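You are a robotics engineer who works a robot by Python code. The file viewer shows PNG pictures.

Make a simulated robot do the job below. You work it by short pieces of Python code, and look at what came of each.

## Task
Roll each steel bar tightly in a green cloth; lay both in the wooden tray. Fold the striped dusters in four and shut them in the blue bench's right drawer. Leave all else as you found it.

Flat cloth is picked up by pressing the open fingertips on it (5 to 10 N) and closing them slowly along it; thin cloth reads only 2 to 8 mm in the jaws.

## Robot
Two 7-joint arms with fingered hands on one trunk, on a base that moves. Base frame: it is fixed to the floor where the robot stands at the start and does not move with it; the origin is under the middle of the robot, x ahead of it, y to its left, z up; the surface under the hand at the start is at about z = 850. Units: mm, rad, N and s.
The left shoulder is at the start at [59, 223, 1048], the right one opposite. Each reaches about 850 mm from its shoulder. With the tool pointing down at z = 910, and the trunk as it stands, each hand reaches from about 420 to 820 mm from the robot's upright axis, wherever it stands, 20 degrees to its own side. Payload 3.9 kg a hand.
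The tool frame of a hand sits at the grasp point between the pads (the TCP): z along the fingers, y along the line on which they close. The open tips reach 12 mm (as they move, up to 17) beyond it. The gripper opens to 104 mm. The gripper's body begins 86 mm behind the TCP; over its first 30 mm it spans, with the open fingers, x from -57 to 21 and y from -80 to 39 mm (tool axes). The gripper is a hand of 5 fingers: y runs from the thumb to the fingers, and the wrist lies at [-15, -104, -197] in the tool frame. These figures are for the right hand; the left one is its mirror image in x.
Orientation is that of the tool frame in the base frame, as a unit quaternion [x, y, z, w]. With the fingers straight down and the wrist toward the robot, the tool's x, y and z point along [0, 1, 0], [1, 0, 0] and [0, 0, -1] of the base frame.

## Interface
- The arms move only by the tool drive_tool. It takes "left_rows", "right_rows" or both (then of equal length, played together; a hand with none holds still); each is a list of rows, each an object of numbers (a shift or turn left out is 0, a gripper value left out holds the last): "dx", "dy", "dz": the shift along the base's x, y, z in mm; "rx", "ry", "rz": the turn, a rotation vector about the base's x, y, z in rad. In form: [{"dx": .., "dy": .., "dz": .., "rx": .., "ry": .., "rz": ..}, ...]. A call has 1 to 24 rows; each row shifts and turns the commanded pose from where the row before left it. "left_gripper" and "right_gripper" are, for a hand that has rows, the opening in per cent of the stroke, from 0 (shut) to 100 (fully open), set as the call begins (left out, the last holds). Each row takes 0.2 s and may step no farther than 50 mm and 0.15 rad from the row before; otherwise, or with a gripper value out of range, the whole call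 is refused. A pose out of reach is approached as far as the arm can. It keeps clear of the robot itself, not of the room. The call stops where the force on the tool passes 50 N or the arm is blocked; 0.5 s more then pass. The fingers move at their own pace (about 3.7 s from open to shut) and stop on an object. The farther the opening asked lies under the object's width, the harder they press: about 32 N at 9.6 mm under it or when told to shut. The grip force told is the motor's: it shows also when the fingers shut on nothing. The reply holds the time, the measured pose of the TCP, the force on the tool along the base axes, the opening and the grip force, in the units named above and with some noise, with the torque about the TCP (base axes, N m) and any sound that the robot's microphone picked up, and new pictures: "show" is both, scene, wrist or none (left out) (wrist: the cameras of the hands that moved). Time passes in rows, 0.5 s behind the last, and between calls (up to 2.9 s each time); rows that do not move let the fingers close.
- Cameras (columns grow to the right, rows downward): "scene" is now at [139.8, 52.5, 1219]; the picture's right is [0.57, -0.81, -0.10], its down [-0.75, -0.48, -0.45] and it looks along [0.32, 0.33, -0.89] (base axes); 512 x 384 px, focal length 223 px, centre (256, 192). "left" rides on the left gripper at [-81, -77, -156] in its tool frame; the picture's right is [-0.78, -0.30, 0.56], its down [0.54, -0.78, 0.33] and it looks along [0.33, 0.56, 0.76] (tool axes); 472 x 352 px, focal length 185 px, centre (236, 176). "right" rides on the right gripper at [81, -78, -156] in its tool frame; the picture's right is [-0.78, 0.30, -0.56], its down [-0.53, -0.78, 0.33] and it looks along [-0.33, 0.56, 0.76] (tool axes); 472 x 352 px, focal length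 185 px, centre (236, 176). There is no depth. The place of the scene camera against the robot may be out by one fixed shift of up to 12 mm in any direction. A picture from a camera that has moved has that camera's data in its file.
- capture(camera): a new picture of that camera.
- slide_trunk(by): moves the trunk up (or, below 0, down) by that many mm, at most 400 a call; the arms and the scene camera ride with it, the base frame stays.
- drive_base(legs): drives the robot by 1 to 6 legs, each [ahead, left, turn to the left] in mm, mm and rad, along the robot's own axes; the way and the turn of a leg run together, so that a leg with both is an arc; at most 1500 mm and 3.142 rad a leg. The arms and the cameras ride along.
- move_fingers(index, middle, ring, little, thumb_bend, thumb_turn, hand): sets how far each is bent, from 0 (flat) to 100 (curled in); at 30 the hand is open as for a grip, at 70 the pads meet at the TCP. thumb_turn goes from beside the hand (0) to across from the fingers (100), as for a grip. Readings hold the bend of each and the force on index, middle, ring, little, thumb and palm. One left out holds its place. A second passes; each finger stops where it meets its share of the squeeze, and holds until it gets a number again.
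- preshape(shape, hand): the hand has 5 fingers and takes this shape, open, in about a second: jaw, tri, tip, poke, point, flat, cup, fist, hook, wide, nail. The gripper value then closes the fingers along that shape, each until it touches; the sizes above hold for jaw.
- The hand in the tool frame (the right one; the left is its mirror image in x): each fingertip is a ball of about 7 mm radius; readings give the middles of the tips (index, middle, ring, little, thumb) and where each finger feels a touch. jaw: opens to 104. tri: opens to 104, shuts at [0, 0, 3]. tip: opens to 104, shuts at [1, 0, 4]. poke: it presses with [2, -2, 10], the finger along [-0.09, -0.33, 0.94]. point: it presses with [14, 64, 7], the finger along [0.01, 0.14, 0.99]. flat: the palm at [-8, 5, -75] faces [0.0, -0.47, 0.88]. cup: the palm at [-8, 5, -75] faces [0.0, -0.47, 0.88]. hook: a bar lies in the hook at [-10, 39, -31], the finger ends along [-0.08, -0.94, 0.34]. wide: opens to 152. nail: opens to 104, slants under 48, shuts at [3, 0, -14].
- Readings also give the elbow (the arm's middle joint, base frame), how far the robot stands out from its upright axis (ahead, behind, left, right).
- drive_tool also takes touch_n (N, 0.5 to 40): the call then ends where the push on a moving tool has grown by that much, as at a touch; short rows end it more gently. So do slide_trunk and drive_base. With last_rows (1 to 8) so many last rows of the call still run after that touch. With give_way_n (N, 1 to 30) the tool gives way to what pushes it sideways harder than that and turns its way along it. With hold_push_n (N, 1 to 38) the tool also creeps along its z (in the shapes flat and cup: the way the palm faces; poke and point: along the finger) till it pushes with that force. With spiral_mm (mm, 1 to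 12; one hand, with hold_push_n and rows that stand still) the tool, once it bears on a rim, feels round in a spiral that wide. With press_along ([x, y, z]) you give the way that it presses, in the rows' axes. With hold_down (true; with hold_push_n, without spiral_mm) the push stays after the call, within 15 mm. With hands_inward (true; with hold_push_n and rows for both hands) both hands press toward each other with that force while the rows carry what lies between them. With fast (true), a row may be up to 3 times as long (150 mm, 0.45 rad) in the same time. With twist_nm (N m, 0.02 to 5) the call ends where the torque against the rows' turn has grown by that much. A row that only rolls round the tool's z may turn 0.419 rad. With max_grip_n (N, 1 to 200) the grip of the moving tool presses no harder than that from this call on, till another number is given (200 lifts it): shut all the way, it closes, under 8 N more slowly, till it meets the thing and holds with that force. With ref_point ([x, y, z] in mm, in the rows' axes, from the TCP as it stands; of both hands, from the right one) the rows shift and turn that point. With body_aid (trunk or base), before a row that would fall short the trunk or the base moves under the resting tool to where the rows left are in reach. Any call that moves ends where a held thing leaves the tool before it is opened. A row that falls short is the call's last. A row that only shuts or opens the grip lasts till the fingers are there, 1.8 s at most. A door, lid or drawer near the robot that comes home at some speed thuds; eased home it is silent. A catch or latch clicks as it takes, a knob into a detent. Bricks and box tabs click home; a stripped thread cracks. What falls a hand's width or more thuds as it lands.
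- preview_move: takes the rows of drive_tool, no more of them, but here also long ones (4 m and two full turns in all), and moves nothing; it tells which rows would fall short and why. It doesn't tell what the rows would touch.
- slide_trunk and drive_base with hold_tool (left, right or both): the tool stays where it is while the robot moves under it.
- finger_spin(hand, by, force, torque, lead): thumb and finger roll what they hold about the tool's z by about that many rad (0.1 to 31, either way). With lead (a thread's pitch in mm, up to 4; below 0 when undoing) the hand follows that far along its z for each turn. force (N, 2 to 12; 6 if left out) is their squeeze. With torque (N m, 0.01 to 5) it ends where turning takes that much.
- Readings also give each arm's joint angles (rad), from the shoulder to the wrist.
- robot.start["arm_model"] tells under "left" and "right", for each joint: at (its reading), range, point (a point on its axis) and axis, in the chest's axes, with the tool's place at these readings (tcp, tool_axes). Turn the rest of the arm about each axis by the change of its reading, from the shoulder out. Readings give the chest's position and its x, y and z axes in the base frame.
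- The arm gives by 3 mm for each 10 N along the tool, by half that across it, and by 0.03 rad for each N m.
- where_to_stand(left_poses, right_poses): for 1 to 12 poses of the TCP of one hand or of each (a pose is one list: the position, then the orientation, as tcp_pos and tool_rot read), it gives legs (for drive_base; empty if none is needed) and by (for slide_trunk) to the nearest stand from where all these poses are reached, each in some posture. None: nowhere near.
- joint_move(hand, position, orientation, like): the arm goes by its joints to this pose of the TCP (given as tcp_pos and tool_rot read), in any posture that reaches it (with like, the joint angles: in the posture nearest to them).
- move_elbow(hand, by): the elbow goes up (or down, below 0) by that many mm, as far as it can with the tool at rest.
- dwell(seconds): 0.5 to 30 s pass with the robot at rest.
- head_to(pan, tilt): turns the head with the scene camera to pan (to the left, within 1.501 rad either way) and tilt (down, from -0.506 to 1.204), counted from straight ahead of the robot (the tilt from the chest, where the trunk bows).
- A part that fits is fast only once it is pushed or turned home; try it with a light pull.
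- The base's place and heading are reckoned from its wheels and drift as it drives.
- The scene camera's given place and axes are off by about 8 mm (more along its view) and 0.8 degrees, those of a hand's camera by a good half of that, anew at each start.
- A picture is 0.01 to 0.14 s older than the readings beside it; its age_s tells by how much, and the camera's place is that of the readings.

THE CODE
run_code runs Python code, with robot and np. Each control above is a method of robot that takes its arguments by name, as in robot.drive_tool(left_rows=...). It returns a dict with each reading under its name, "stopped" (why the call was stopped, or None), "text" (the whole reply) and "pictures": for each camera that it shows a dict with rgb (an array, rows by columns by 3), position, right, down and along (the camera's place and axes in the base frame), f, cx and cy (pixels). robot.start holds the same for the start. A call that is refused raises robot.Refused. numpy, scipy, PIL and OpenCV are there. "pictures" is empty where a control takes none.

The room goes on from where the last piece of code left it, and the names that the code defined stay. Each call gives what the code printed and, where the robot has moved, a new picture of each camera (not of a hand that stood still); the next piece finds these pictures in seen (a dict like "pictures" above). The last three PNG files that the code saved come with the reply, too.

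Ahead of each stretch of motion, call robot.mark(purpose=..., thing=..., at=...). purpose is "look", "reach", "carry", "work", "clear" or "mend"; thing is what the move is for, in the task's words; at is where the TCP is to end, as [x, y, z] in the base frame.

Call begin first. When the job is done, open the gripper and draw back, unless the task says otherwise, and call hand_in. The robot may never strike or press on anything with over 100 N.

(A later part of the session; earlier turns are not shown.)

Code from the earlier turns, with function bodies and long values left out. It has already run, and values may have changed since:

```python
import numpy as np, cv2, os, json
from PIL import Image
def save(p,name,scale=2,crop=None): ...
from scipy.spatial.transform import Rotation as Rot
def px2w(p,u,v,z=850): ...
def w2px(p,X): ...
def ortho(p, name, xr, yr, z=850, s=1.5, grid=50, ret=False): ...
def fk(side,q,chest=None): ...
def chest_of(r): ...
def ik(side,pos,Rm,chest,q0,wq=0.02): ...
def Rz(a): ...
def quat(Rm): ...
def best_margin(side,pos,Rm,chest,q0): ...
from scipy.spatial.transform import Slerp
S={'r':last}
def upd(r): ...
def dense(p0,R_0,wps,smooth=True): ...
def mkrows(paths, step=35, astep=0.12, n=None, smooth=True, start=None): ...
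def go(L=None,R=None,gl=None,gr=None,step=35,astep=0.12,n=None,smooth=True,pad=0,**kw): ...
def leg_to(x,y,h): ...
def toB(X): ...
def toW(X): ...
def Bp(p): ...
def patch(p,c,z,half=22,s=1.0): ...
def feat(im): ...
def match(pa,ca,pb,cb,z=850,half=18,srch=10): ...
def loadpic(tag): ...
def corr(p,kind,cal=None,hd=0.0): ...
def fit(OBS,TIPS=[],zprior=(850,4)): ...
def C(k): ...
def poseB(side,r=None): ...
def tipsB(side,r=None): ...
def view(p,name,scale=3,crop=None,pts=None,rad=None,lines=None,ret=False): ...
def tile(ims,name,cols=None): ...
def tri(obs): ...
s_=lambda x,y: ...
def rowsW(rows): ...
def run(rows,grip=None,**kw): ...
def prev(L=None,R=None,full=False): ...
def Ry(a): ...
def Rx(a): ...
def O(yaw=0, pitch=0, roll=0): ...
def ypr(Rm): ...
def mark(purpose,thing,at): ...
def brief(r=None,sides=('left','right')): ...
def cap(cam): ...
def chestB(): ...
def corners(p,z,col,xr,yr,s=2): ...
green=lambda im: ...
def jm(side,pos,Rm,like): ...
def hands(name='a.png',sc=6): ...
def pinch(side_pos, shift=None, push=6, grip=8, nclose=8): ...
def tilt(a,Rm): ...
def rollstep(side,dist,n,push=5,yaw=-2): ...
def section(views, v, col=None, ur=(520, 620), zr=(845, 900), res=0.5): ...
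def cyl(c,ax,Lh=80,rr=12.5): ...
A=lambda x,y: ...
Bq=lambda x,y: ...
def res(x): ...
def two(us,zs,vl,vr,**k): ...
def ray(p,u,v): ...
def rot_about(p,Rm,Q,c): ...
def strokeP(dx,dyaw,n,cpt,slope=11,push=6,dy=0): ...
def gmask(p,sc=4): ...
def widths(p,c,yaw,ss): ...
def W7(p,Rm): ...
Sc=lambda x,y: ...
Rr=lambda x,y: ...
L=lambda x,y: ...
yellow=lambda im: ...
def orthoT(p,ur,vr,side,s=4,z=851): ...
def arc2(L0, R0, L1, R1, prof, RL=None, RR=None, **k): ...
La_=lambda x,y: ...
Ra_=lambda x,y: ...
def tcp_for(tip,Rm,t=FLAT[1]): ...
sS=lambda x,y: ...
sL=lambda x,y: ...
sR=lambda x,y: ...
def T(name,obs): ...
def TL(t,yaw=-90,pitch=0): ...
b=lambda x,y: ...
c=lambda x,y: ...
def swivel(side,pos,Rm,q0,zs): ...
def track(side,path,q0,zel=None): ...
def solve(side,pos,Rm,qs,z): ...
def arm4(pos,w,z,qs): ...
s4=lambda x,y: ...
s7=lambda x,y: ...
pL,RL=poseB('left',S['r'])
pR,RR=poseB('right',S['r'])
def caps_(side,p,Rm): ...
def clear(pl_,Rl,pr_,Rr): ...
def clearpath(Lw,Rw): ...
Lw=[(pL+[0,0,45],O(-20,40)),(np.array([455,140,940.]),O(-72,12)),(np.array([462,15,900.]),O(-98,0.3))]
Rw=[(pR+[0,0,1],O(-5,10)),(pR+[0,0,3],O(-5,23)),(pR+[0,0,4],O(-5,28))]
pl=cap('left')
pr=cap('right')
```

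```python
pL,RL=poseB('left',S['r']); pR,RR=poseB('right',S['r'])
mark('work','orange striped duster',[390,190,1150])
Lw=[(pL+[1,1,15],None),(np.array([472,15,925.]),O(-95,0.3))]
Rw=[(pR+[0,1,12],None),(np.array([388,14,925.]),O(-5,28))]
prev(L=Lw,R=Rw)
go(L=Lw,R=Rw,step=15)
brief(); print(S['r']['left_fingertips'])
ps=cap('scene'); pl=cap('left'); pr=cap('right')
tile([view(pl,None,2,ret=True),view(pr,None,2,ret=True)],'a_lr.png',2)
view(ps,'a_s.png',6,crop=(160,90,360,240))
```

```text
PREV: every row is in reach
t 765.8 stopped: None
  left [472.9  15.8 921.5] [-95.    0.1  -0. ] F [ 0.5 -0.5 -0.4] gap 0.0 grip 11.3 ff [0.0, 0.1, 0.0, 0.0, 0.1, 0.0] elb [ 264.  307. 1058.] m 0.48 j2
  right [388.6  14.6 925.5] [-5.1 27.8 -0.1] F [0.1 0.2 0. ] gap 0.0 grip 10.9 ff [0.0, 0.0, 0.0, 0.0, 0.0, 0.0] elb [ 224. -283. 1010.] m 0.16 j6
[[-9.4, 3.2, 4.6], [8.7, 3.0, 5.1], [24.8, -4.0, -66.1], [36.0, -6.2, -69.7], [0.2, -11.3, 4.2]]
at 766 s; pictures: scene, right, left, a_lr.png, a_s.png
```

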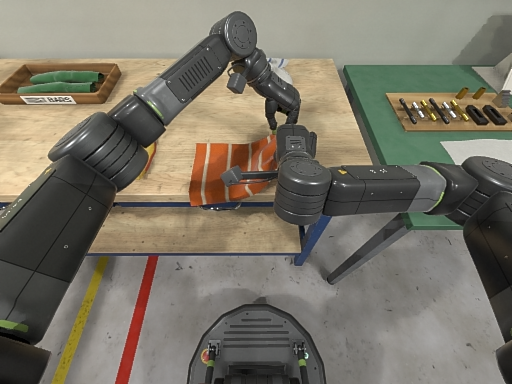

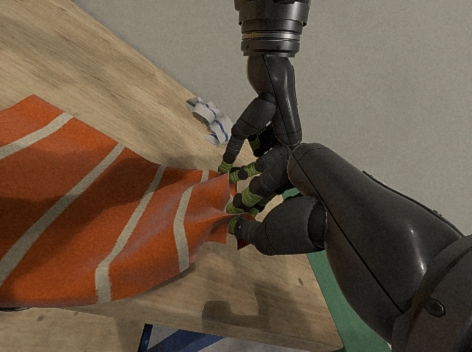

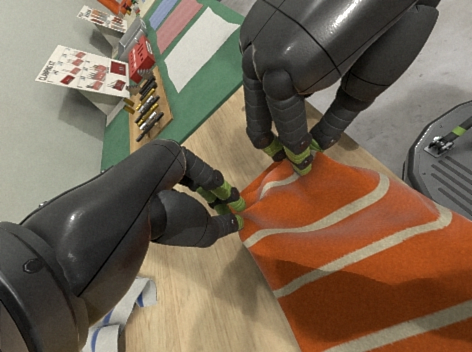

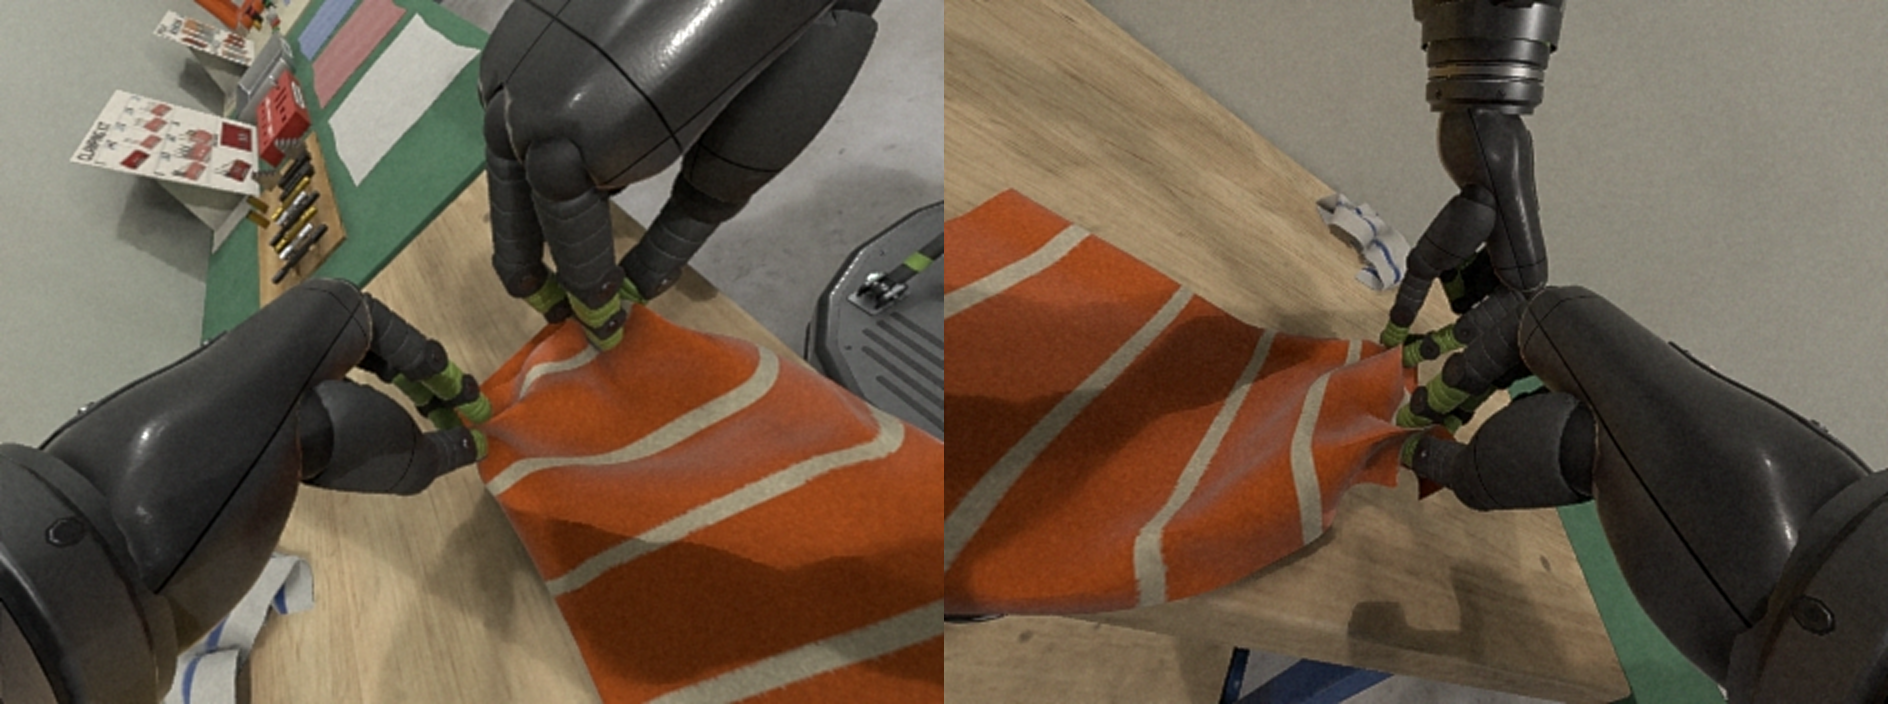

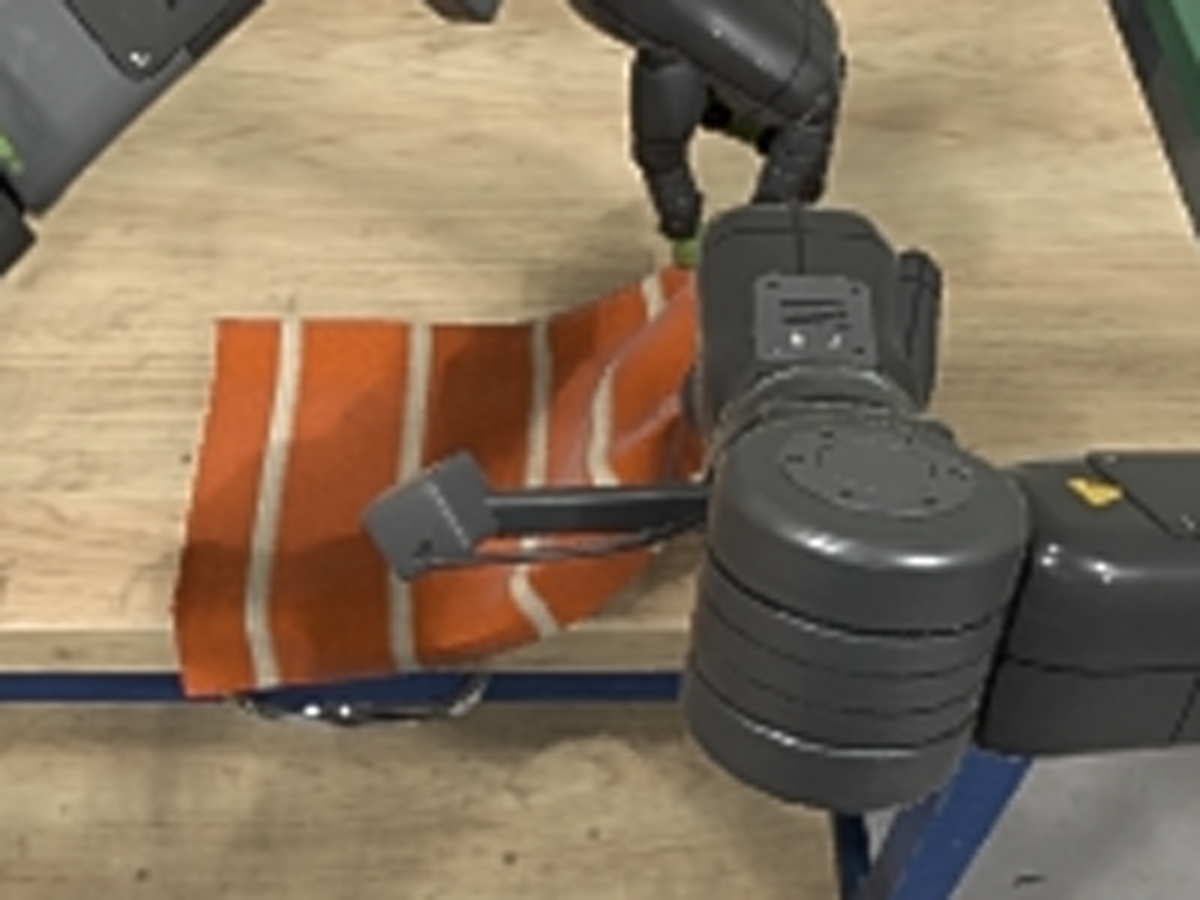

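```python
Lw=[(np.array([478,70,1020.]),TL(5,-90)),(np.array([483,140,1100.]),TL(10,-85)),(np.array([484,175,1142.]),TL(14,-82))]
Rw=[(np.array([392,69,1022.]),O(12,30)),(np.array([396,139,1105.]),O(25,35)),(np.array([396,174,1148.]),O(30,38))]
clearpath(Lw,Rw)
prev(L=Lw,R=Rw)
```

```text
clear [(np.float64(21.9), 2, 4), (np.float64(18.1), 2, 4), (np.float64(14.7), 2, 4)]
PREV: every row is in reach
at 766 s; pictures: scene
```

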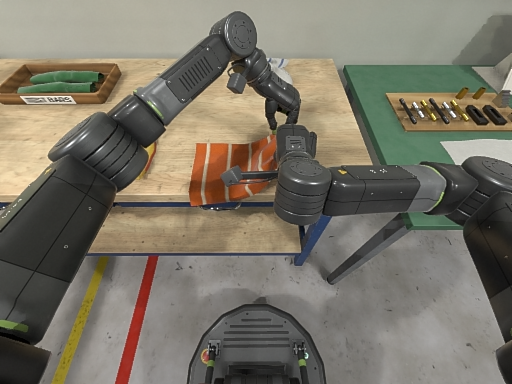

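```python
go(L=Lw,R=Rw,step=22,pad=2)
brief(); print(S['r']['left_fingertips'],S['r']['right_fingertips'])
ps=cap('scene'); pl=cap('left'); pr=cap('right')
tile([view(pl,None,2,ret=True),view(pr,None,2,ret=True)],'a_lr.png',2)
view(ps,'a_s.png',4,crop=(100,0,400,240))
```

```text
t 770.1 stopped: None
  left [ 483.7  176.6 1141.7] [-82.6   1.8  13.6] F [ 0.4 -0.2 -0.4] gap 0.0 grip 10.8 ff [0.0, 0.1, 0.1, 0.0, 0.0, 0.0] elb [ 241.  425. 1152.] m 0.44 j6
  right [ 395.7  173.8 1147.2] [30.1 38.4  0. ] F [ 0.1  0.2 -0.2] gap 0.0 grip 11.1 ff [0.0, 0.0, 0.0, 0.0, 0.0, 0.0] elb [ 263. -221. 1124.] m 0.50 j4
[[-9.4, 3.2, 4.6], [8.7, 3.0, 5.1], [24.8, -4.0, -66.1], [36.0, -6.2, -69.7], [0.2, -10.5, 3.6]] [[8.8, 2.2, 4.3], [-10.1, 3.7, 4.3], [-25.1, -3.9, -65.9], [-37.5, -5.7, -69.2], [-1.1, -9.7, 4.2]]
at 772 s; pictures: scene, right, left, a_lr.png, a_s.png
```

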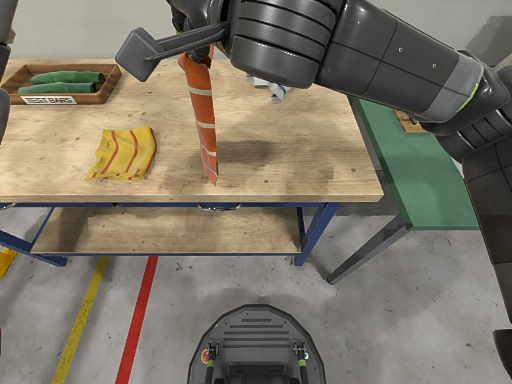

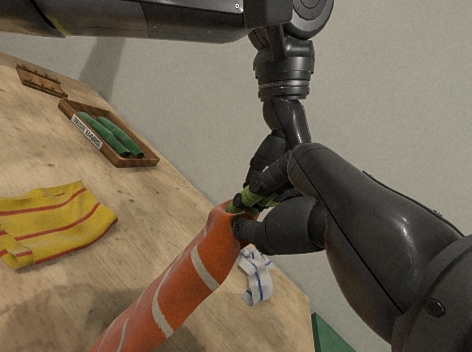

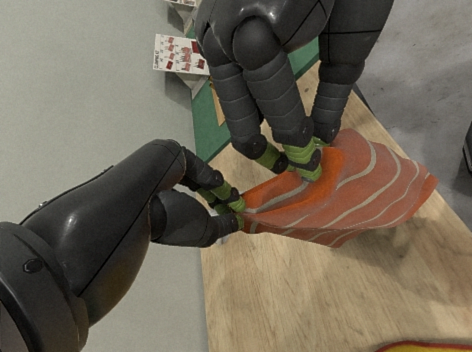

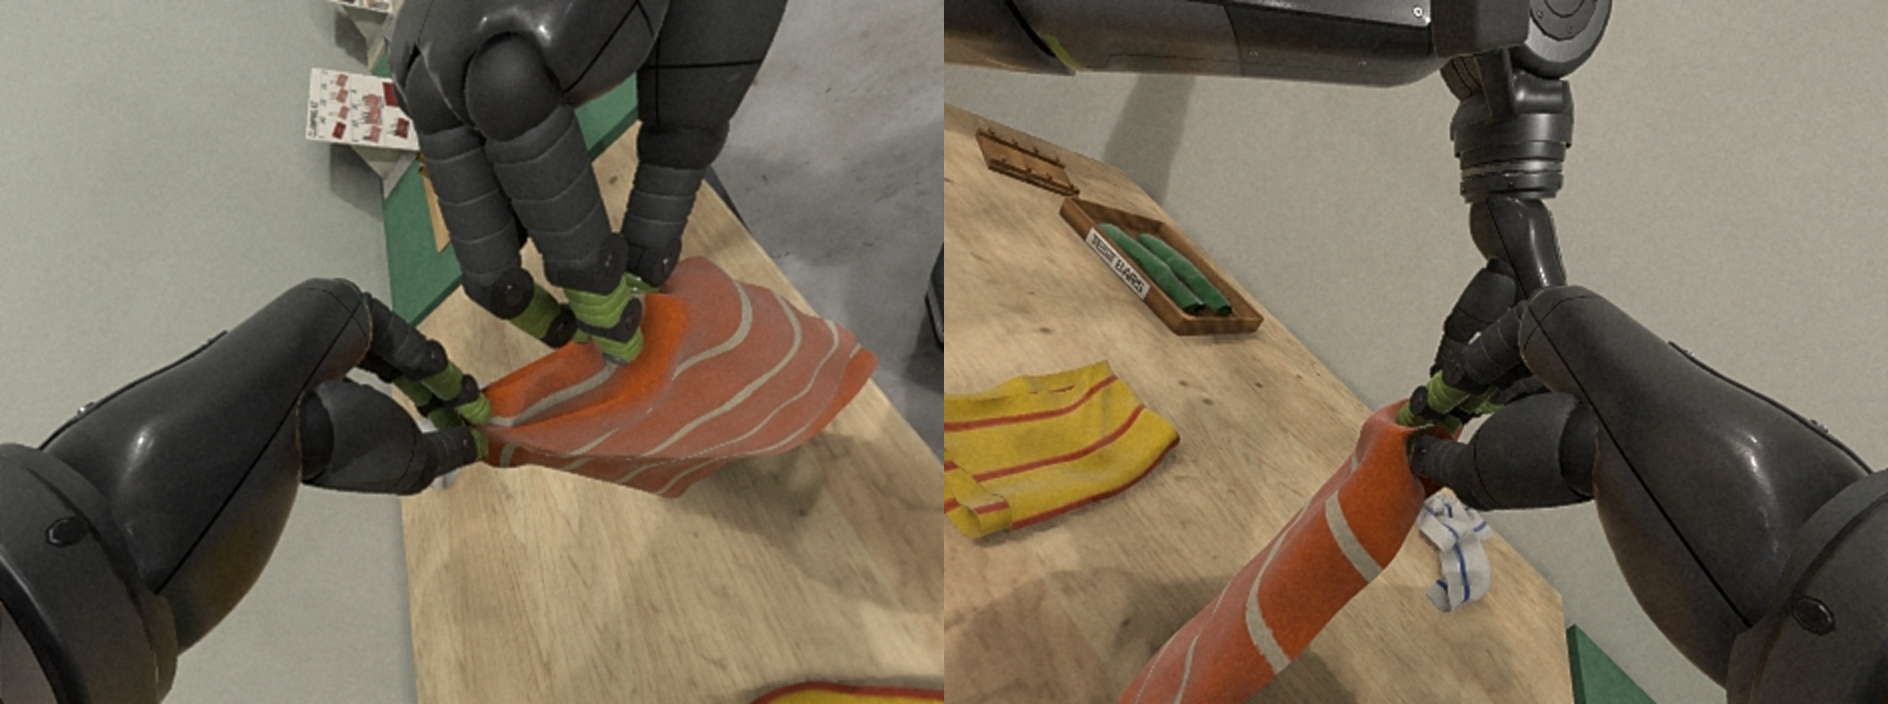

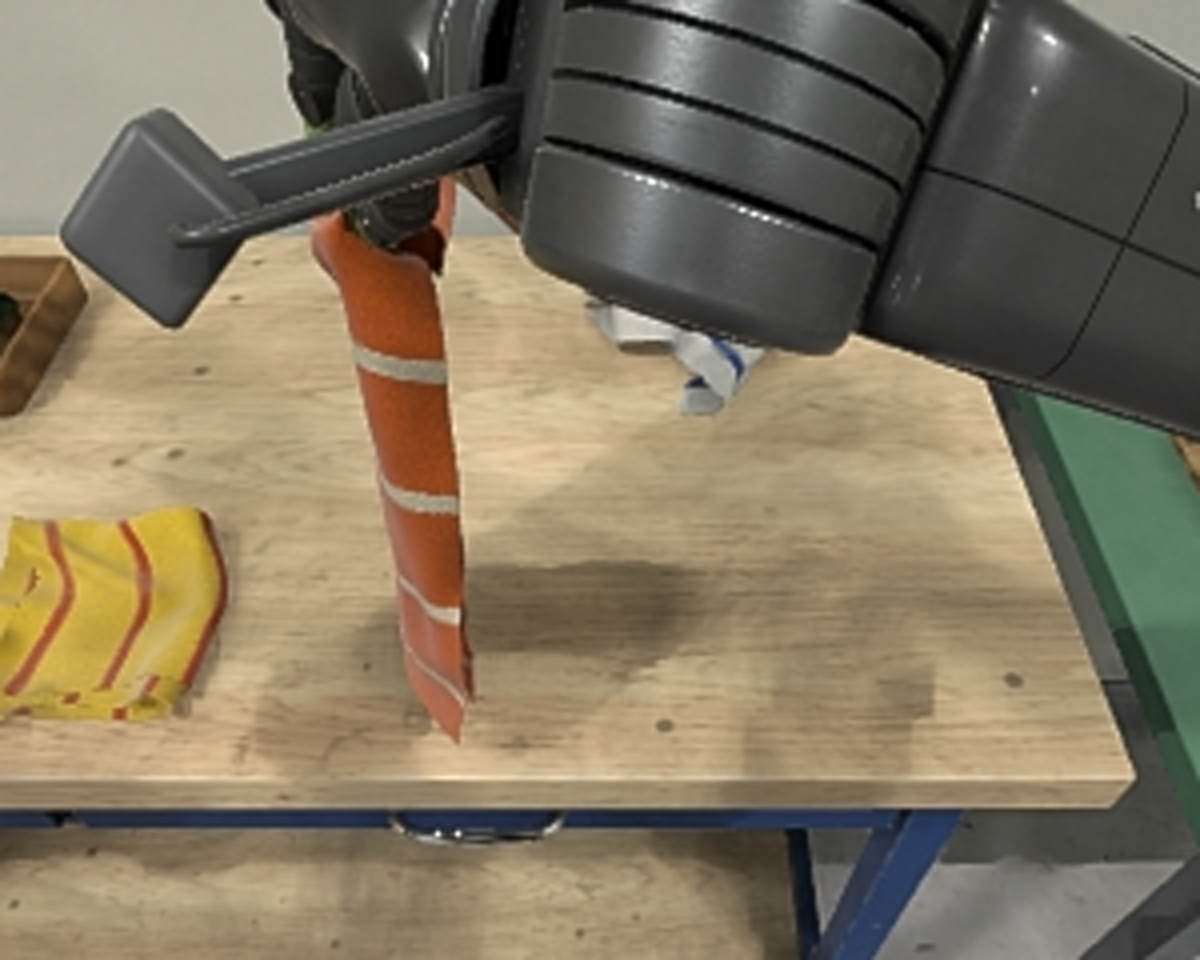

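```python
T('near lower',[(ps,(214.5,185.5)),(pl,(439,178.5))])
T('far lower?',[(ps,(217.5,172.5)),(pl,(336,248.5))])
for z in (860,880,900): print(z,px2w(pl,336,248.5,z).round(),px2w(pl,439,178.5,z).round())
tile([view(ps,None,9,crop=(175,110,255,200),ret=True),view(pl,None,5,crop=(230,110,450,270),ret=True)],'a_lr.png',2)
```

```text
near lower [319.9 169.8 901.8] [[0.0, -0.0], [0.0, 0.0]]
far lower? [575.2 211.9 641.7] [[3.1, -2.2], [4.8, 3.4]]
860 [504. 215. 860.] [316. 161. 860.]
880 [497. 217. 880.] [318. 165. 880.]
900 [490. 218. 900.] [320. 169. 900.]
at 772 s; pictures: none, as the robot has not moved
```

View /tmp/a_lr.png

```text
The path /tmp/a_lr.png does not exist. Please provide a valid path.
```

```python
import os; print(os.getcwd())
tile([view(ps,None,9,crop=(175,110,255,200),ret=True),view(pl,None,5,crop=(230,110,450,270),ret=True)],'a_lr2.png',2)
print(ps['position'],pl['position'],pr['position'])
```

```text
/workdir/runs/start0
[  30.80819078   78.10051676 1310.54234705] [ 354.79485409  243.8056187  1268.49550065] [ 219.12109034  169.7185364  1220.72374948]
at 772 s; pictures: none, as the robot has not moved
```

View /workdir/runs/start0/a_lr2.png

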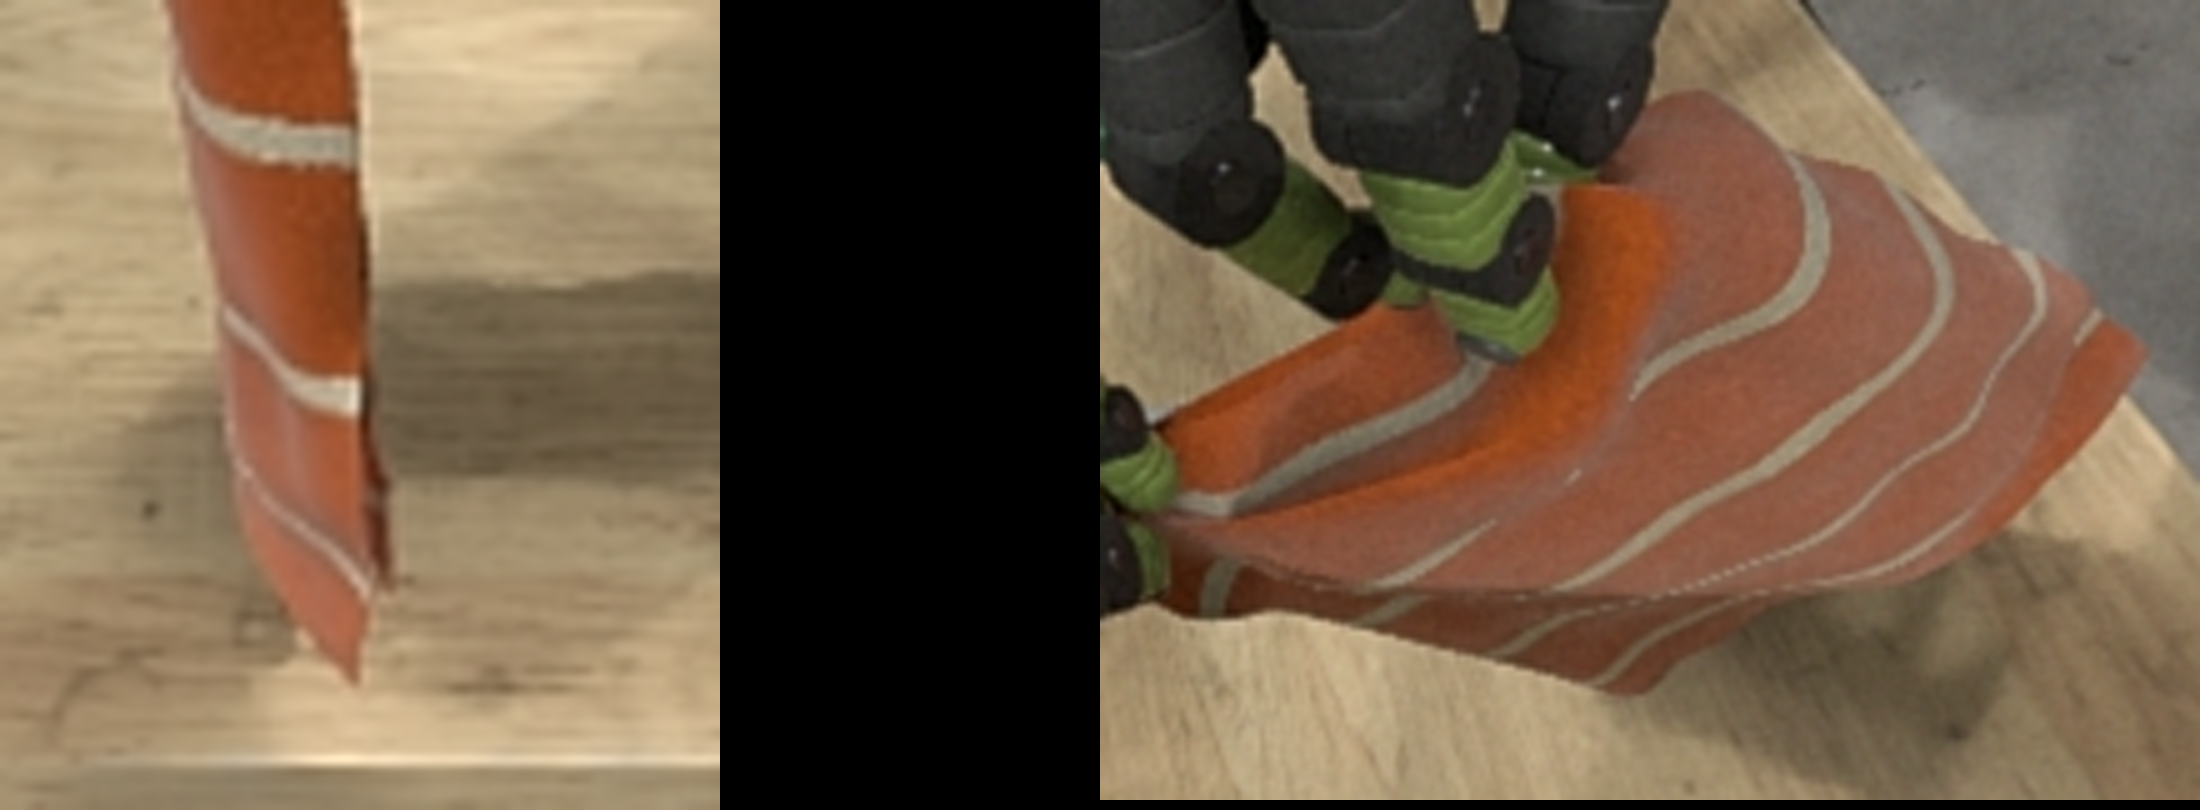

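```python
for z in (880,890,900): print(z,px2w(ps,218.3,175.5,z).round(),px2w(ps,214.5,185.5,z).round())
Lw=[(np.array([505,148,1116.]),TL(12,-88))]
Rw=[(np.array([418,164,1111.]),O(24,36))]
clearpath(Lw,Rw); prev(L=Lw,R=Rw)
go(L=Lw,R=Rw,step=12,pad=2)
brief()
ps=cap('scene'); pl=cap('left'); pr=cap('right')
tile([view(ps,None,8,crop=(175,100,265,200),ret=True),view(pl,None,4,crop=(200,100,450,300),ret=True)],'a_lr.png',2)
```

```text
880 [365. 168. 880.] [335. 175. 880.]
890 [357. 166. 890.] [328. 172. 890.]
900 [350. 164. 900.] [321. 170. 900.]
clear [(np.float64(16.1), 2, 4)]
PREV: every row is in reach
t 773.9 stopped: None
  left [ 504.9  146.4 1115.5] [-87.7   0.8  12.2] F [ 0.   0.  -0.6] gap 0.0 grip 11.1 ff [0.0, 0.0, 0.0, 0.0, 0.0, 0.1] elb [ 255.  388. 1149.] m 0.44 j6
  right [ 417.4  164.3 1111.3] [23.9 36.   0.1] F [ 0.9 -0.3 -0.2] gap 0.0 grip 11.4 ff [0.0, 0.1, 0.0, 0.0, 0.0, 0.0] elb [ 263. -217. 1112.] m 0.53 j4
at 774 s; pictures: scene, right, left, a_lr.png
```

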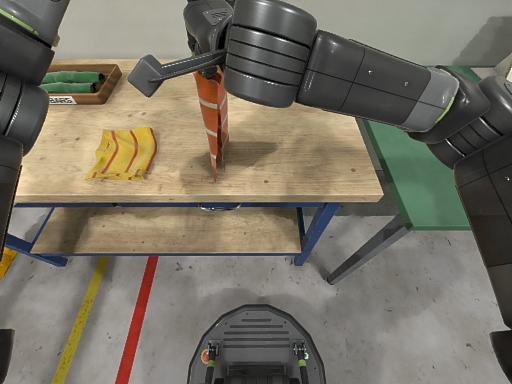

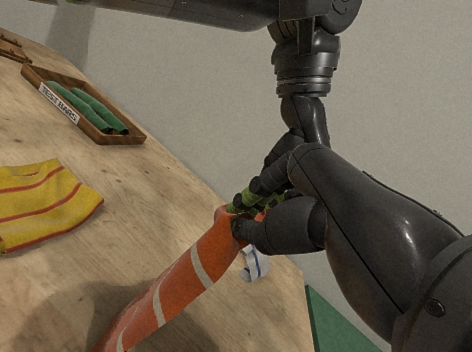

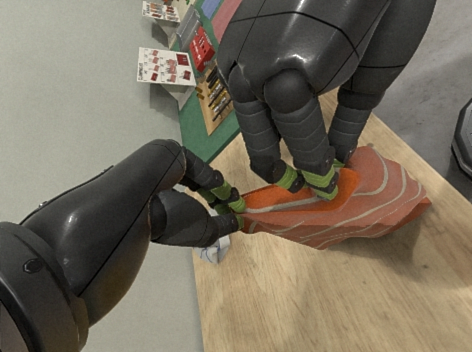

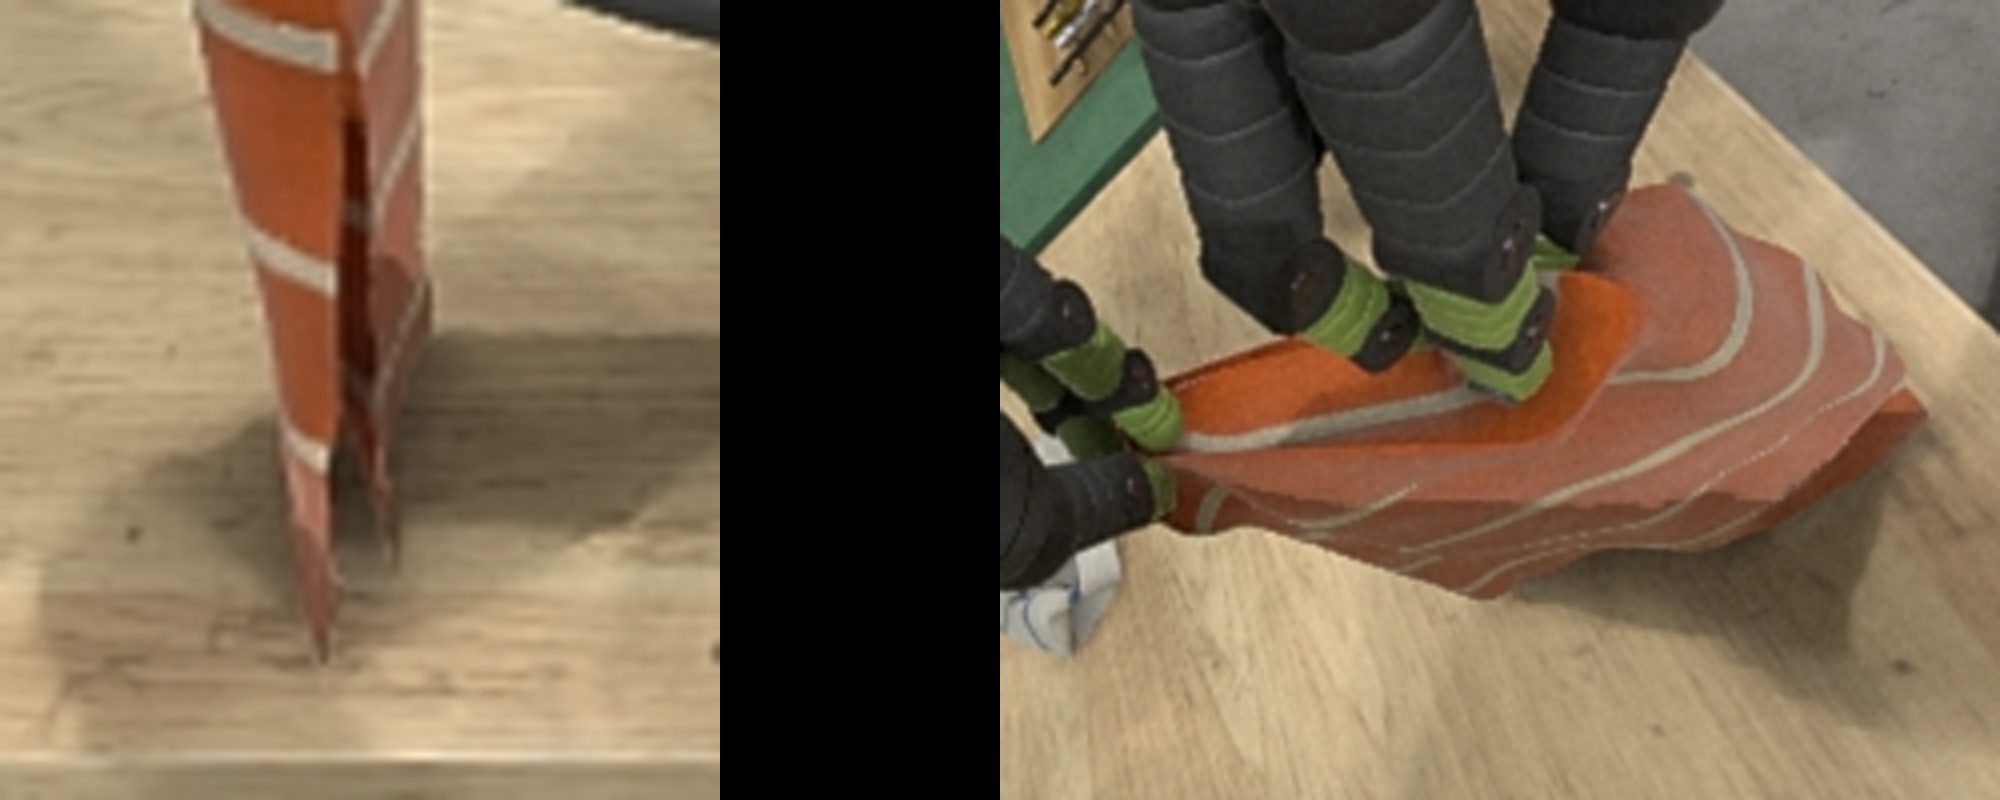

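```python
print(px2w(pl,322.5,249.5,853).round()); T('T near',[(ps,(215.2,182.8)),(pl,(432,202.5))])
mark('work','orange striped duster',[418,325,985])
Lw=[(np.array([505,190,1102.]),TL(10,-88)),(np.array([506,250,1058.]),TL(7,-88)),(np.array([507,325,990.]),TL(4,-88))]
Rw=[(np.array([418,198,1097.]),O(26,35)),(np.array([418,253,1054.]),O(28,33)),(np.array([418,323,988.]),O(30,30))]
clearpath(Lw,Rw); prev(L=Lw,R=Rw)
go(L=Lw,R=Rw,step=16,pad=2)
brief()
ps=cap('scene'); pl=cap('left'); pr=cap('right')
tile([view(ps,None,7,crop=(120,90,260,210),ret=True),view(pl,None,3,crop=(150,50,472,330),ret=True)],'a_lr.png',2)
ortho(ps,'a_o.png',(300,600),(80,420),z=852,s=3,grid=50)
```

```text
[540. 183. 853.]
T near [358.7 179.1 858.7] [[-0.3, 0.1], [-0.7, -0.3]]
clear [(np.float64(17.6), 2, 4), (np.float64(20.9), 2, 4), (np.float64(24.9), 2, 4)]
PREV: every row is in reach
t 777.2 stopped: None
  left [507.1 325.9 990. ] [-88.1   0.3   4. ] F [ 0.2 -0.3 -0.2] gap 0.0 grip 10.9 ff [0.1, 0.1, 0.0, 0.0, 0.0, 0.0] elb [ 219.  472. 1091.] m 0.35 j6
  right [418.2 322.8 988. ] [30.2 30.1 -0.1] F [ 0.5 -0.1  0.1] gap 0.0 grip 11.1 ff [0.0, 0.1, 0.1, 0.0, 0.0, 0.1] elb [ 265.  -89. 1093.] m 0.28 j2
at 777 s; pictures: scene, right, left, a_lr.png, a_o.png
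```

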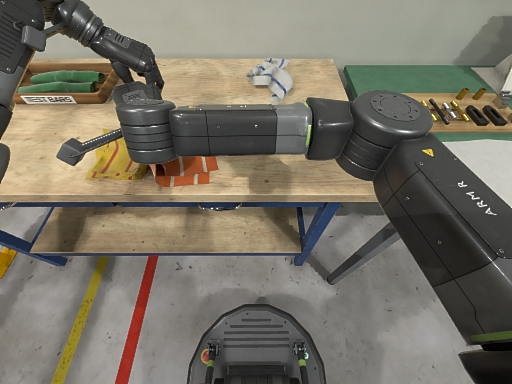

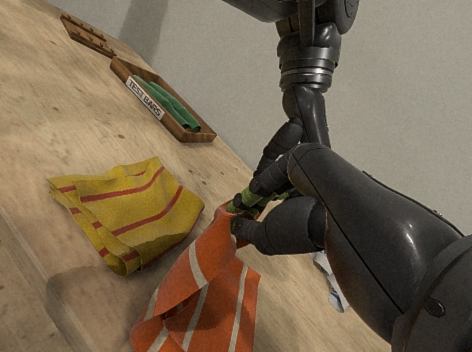

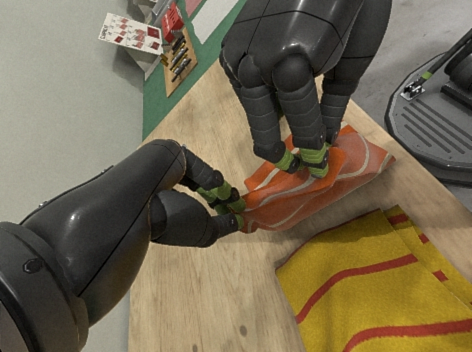

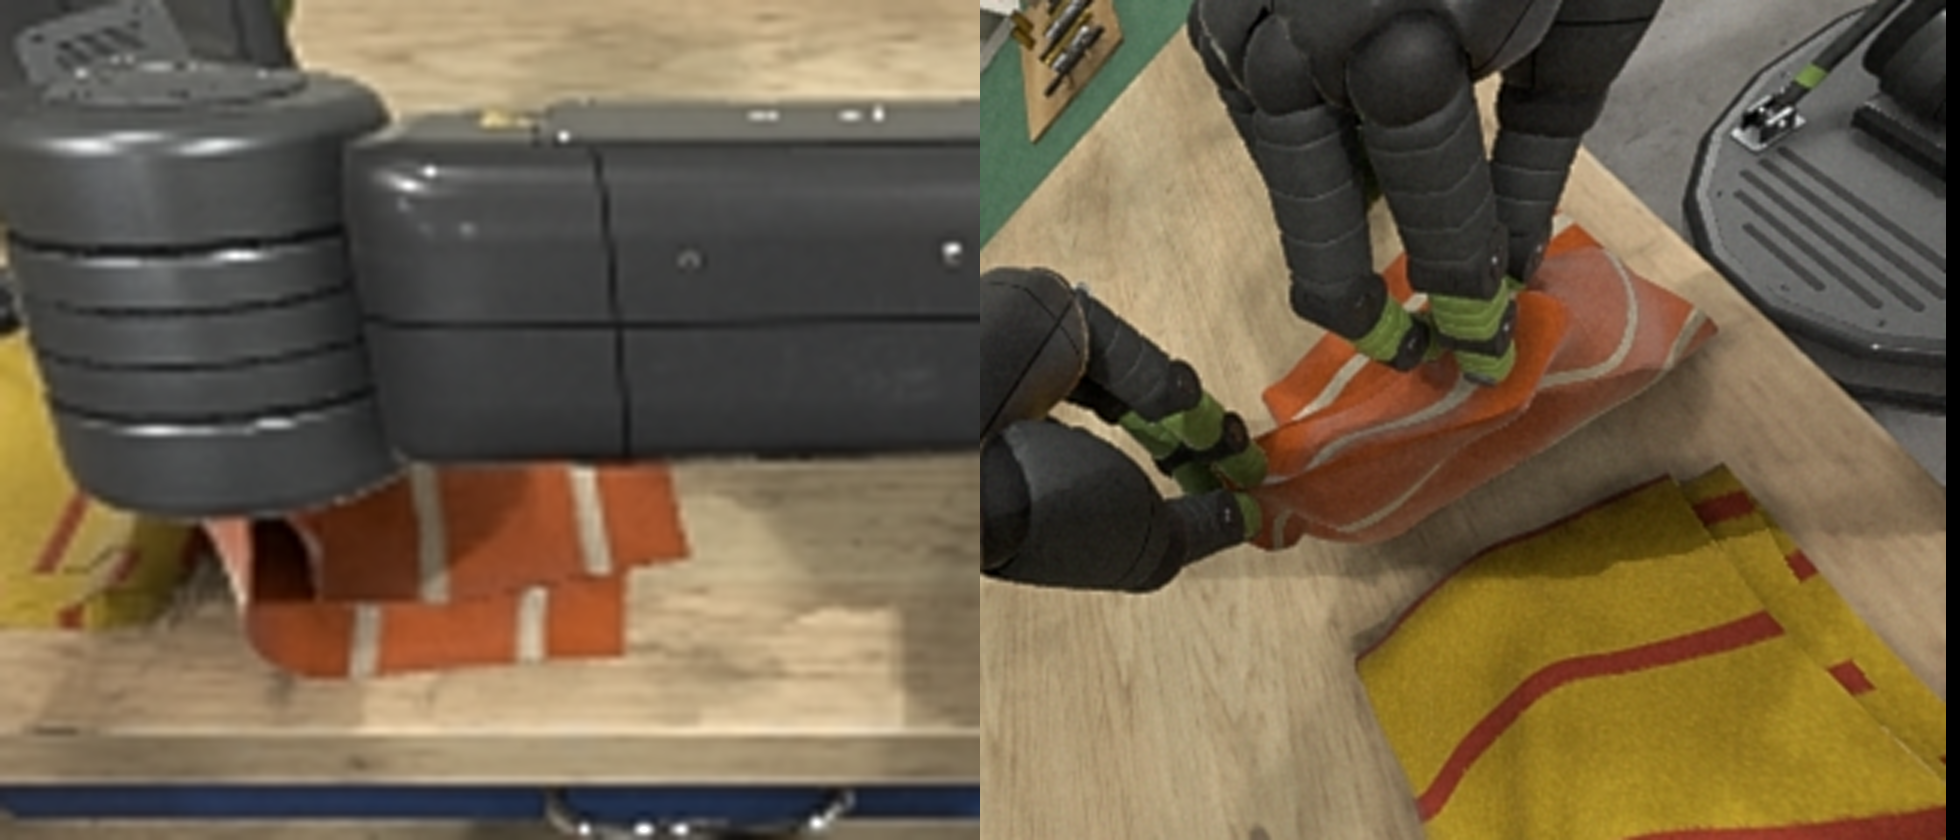

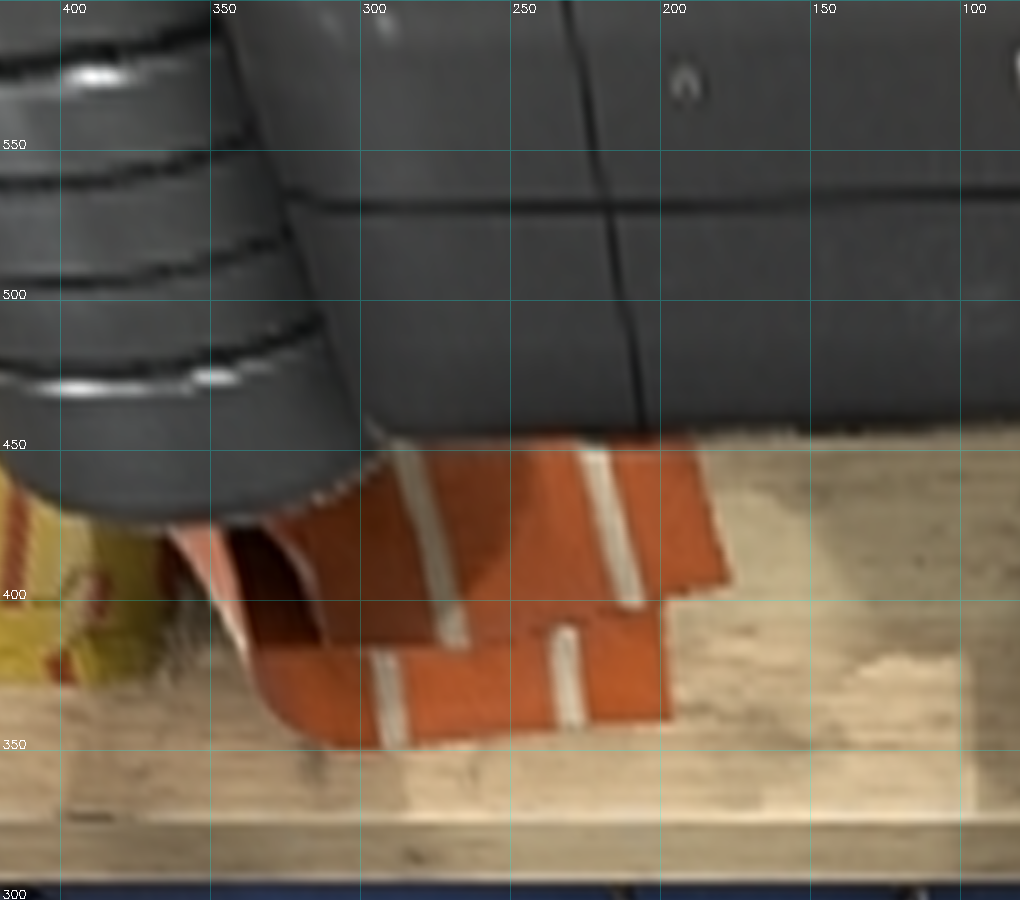

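```python
print('fold1 corner',px2w(pl,245,180.7,855).round(),px2w(pr,260,274,855).round())
tile([view(pr,None,6,crop=(120,180,290,352),ret=True),view(pl,None,6,crop=(230,100,400,260),ret=True)],'b1.png',2)
Image.open('b1.png').size
```

```text
fold1 corner [549. 214. 855.] [558. 215. 855.]
at 777 s; pictures: none, as the robot has not moved
```

View /workdir/runs/start0/b1.png

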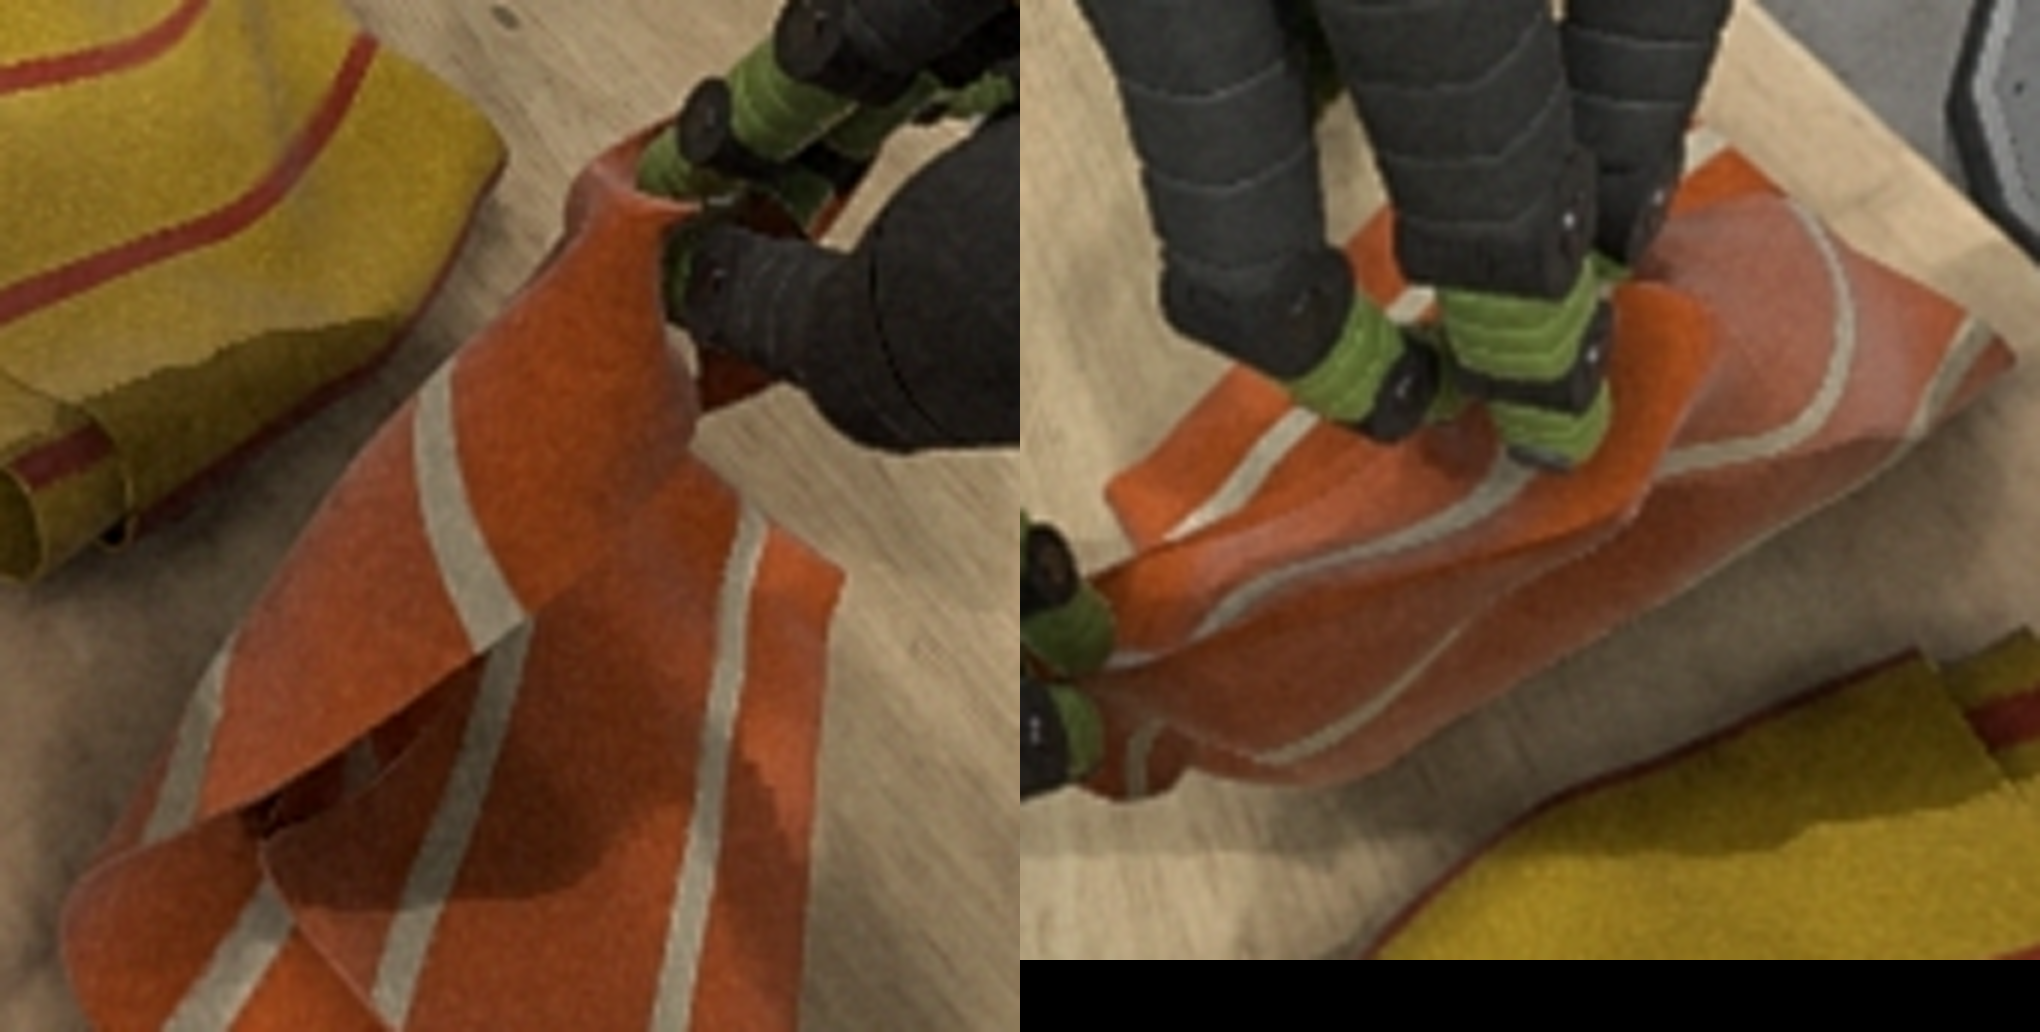

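```python
mark('work','orange striped duster',[446,219,872])
Lw=[(np.array([514,295,984.]),TL(3,-86)),(np.array([524,263,950.]),TL(1,-84)),(np.array([531,246,900.]),TL(0,-82))]
Rw=[(np.array([426,286,983.]),O(27,29)),(np.array([437,246,950.]),O(23,27)),(np.array([444,224,903.]),O(20,25))]
clearpath(Lw,Rw); prev(L=Lw,R=Rw)
go(L=Lw,R=Rw,step=14,pad=2)
brief()
ps=cap('scene'); pl=cap('left'); pr=cap('right')
tile([view(pl,None,3,crop=(150,50,472,352),ret=True),view(pr,None,3,crop=(0,50,322,352),ret=True)],'a_lr.png',2)
ortho(ps,'a_o.png',(300,600),(80,420),z=852,s=3,grid=50)
```

```text
clear [(np.float64(27.8), 2, 4), (np.float64(27.8), 2, 4), (np.float64(29.0), 2, 4)]
PREV: every row is in reach
t 780.0 stopped: None
  left [530.7 245.7 900.7] [-82.3  -0.   -0.2] F [ 0.2 -0.6 -0.5] gap 0.0 grip 10.9 ff [0.1, 0.0, 0.0, 0.1, 0.0, 0.0] elb [ 239.  420. 1051.] m 0.53 j6
  right [444.1 223.7 902.7] [19.9 25.  -0.2] F [ 0.4  0.  -0.1] gap 0.0 grip 11.6 ff [0.0, 0.2, 0.0, 0.0, 0.0, 0.0] elb [ 265. -155. 1050.] m 0.48 j2
at 780 s; pictures: scene, right, left, a_lr.png, a_o.png
```

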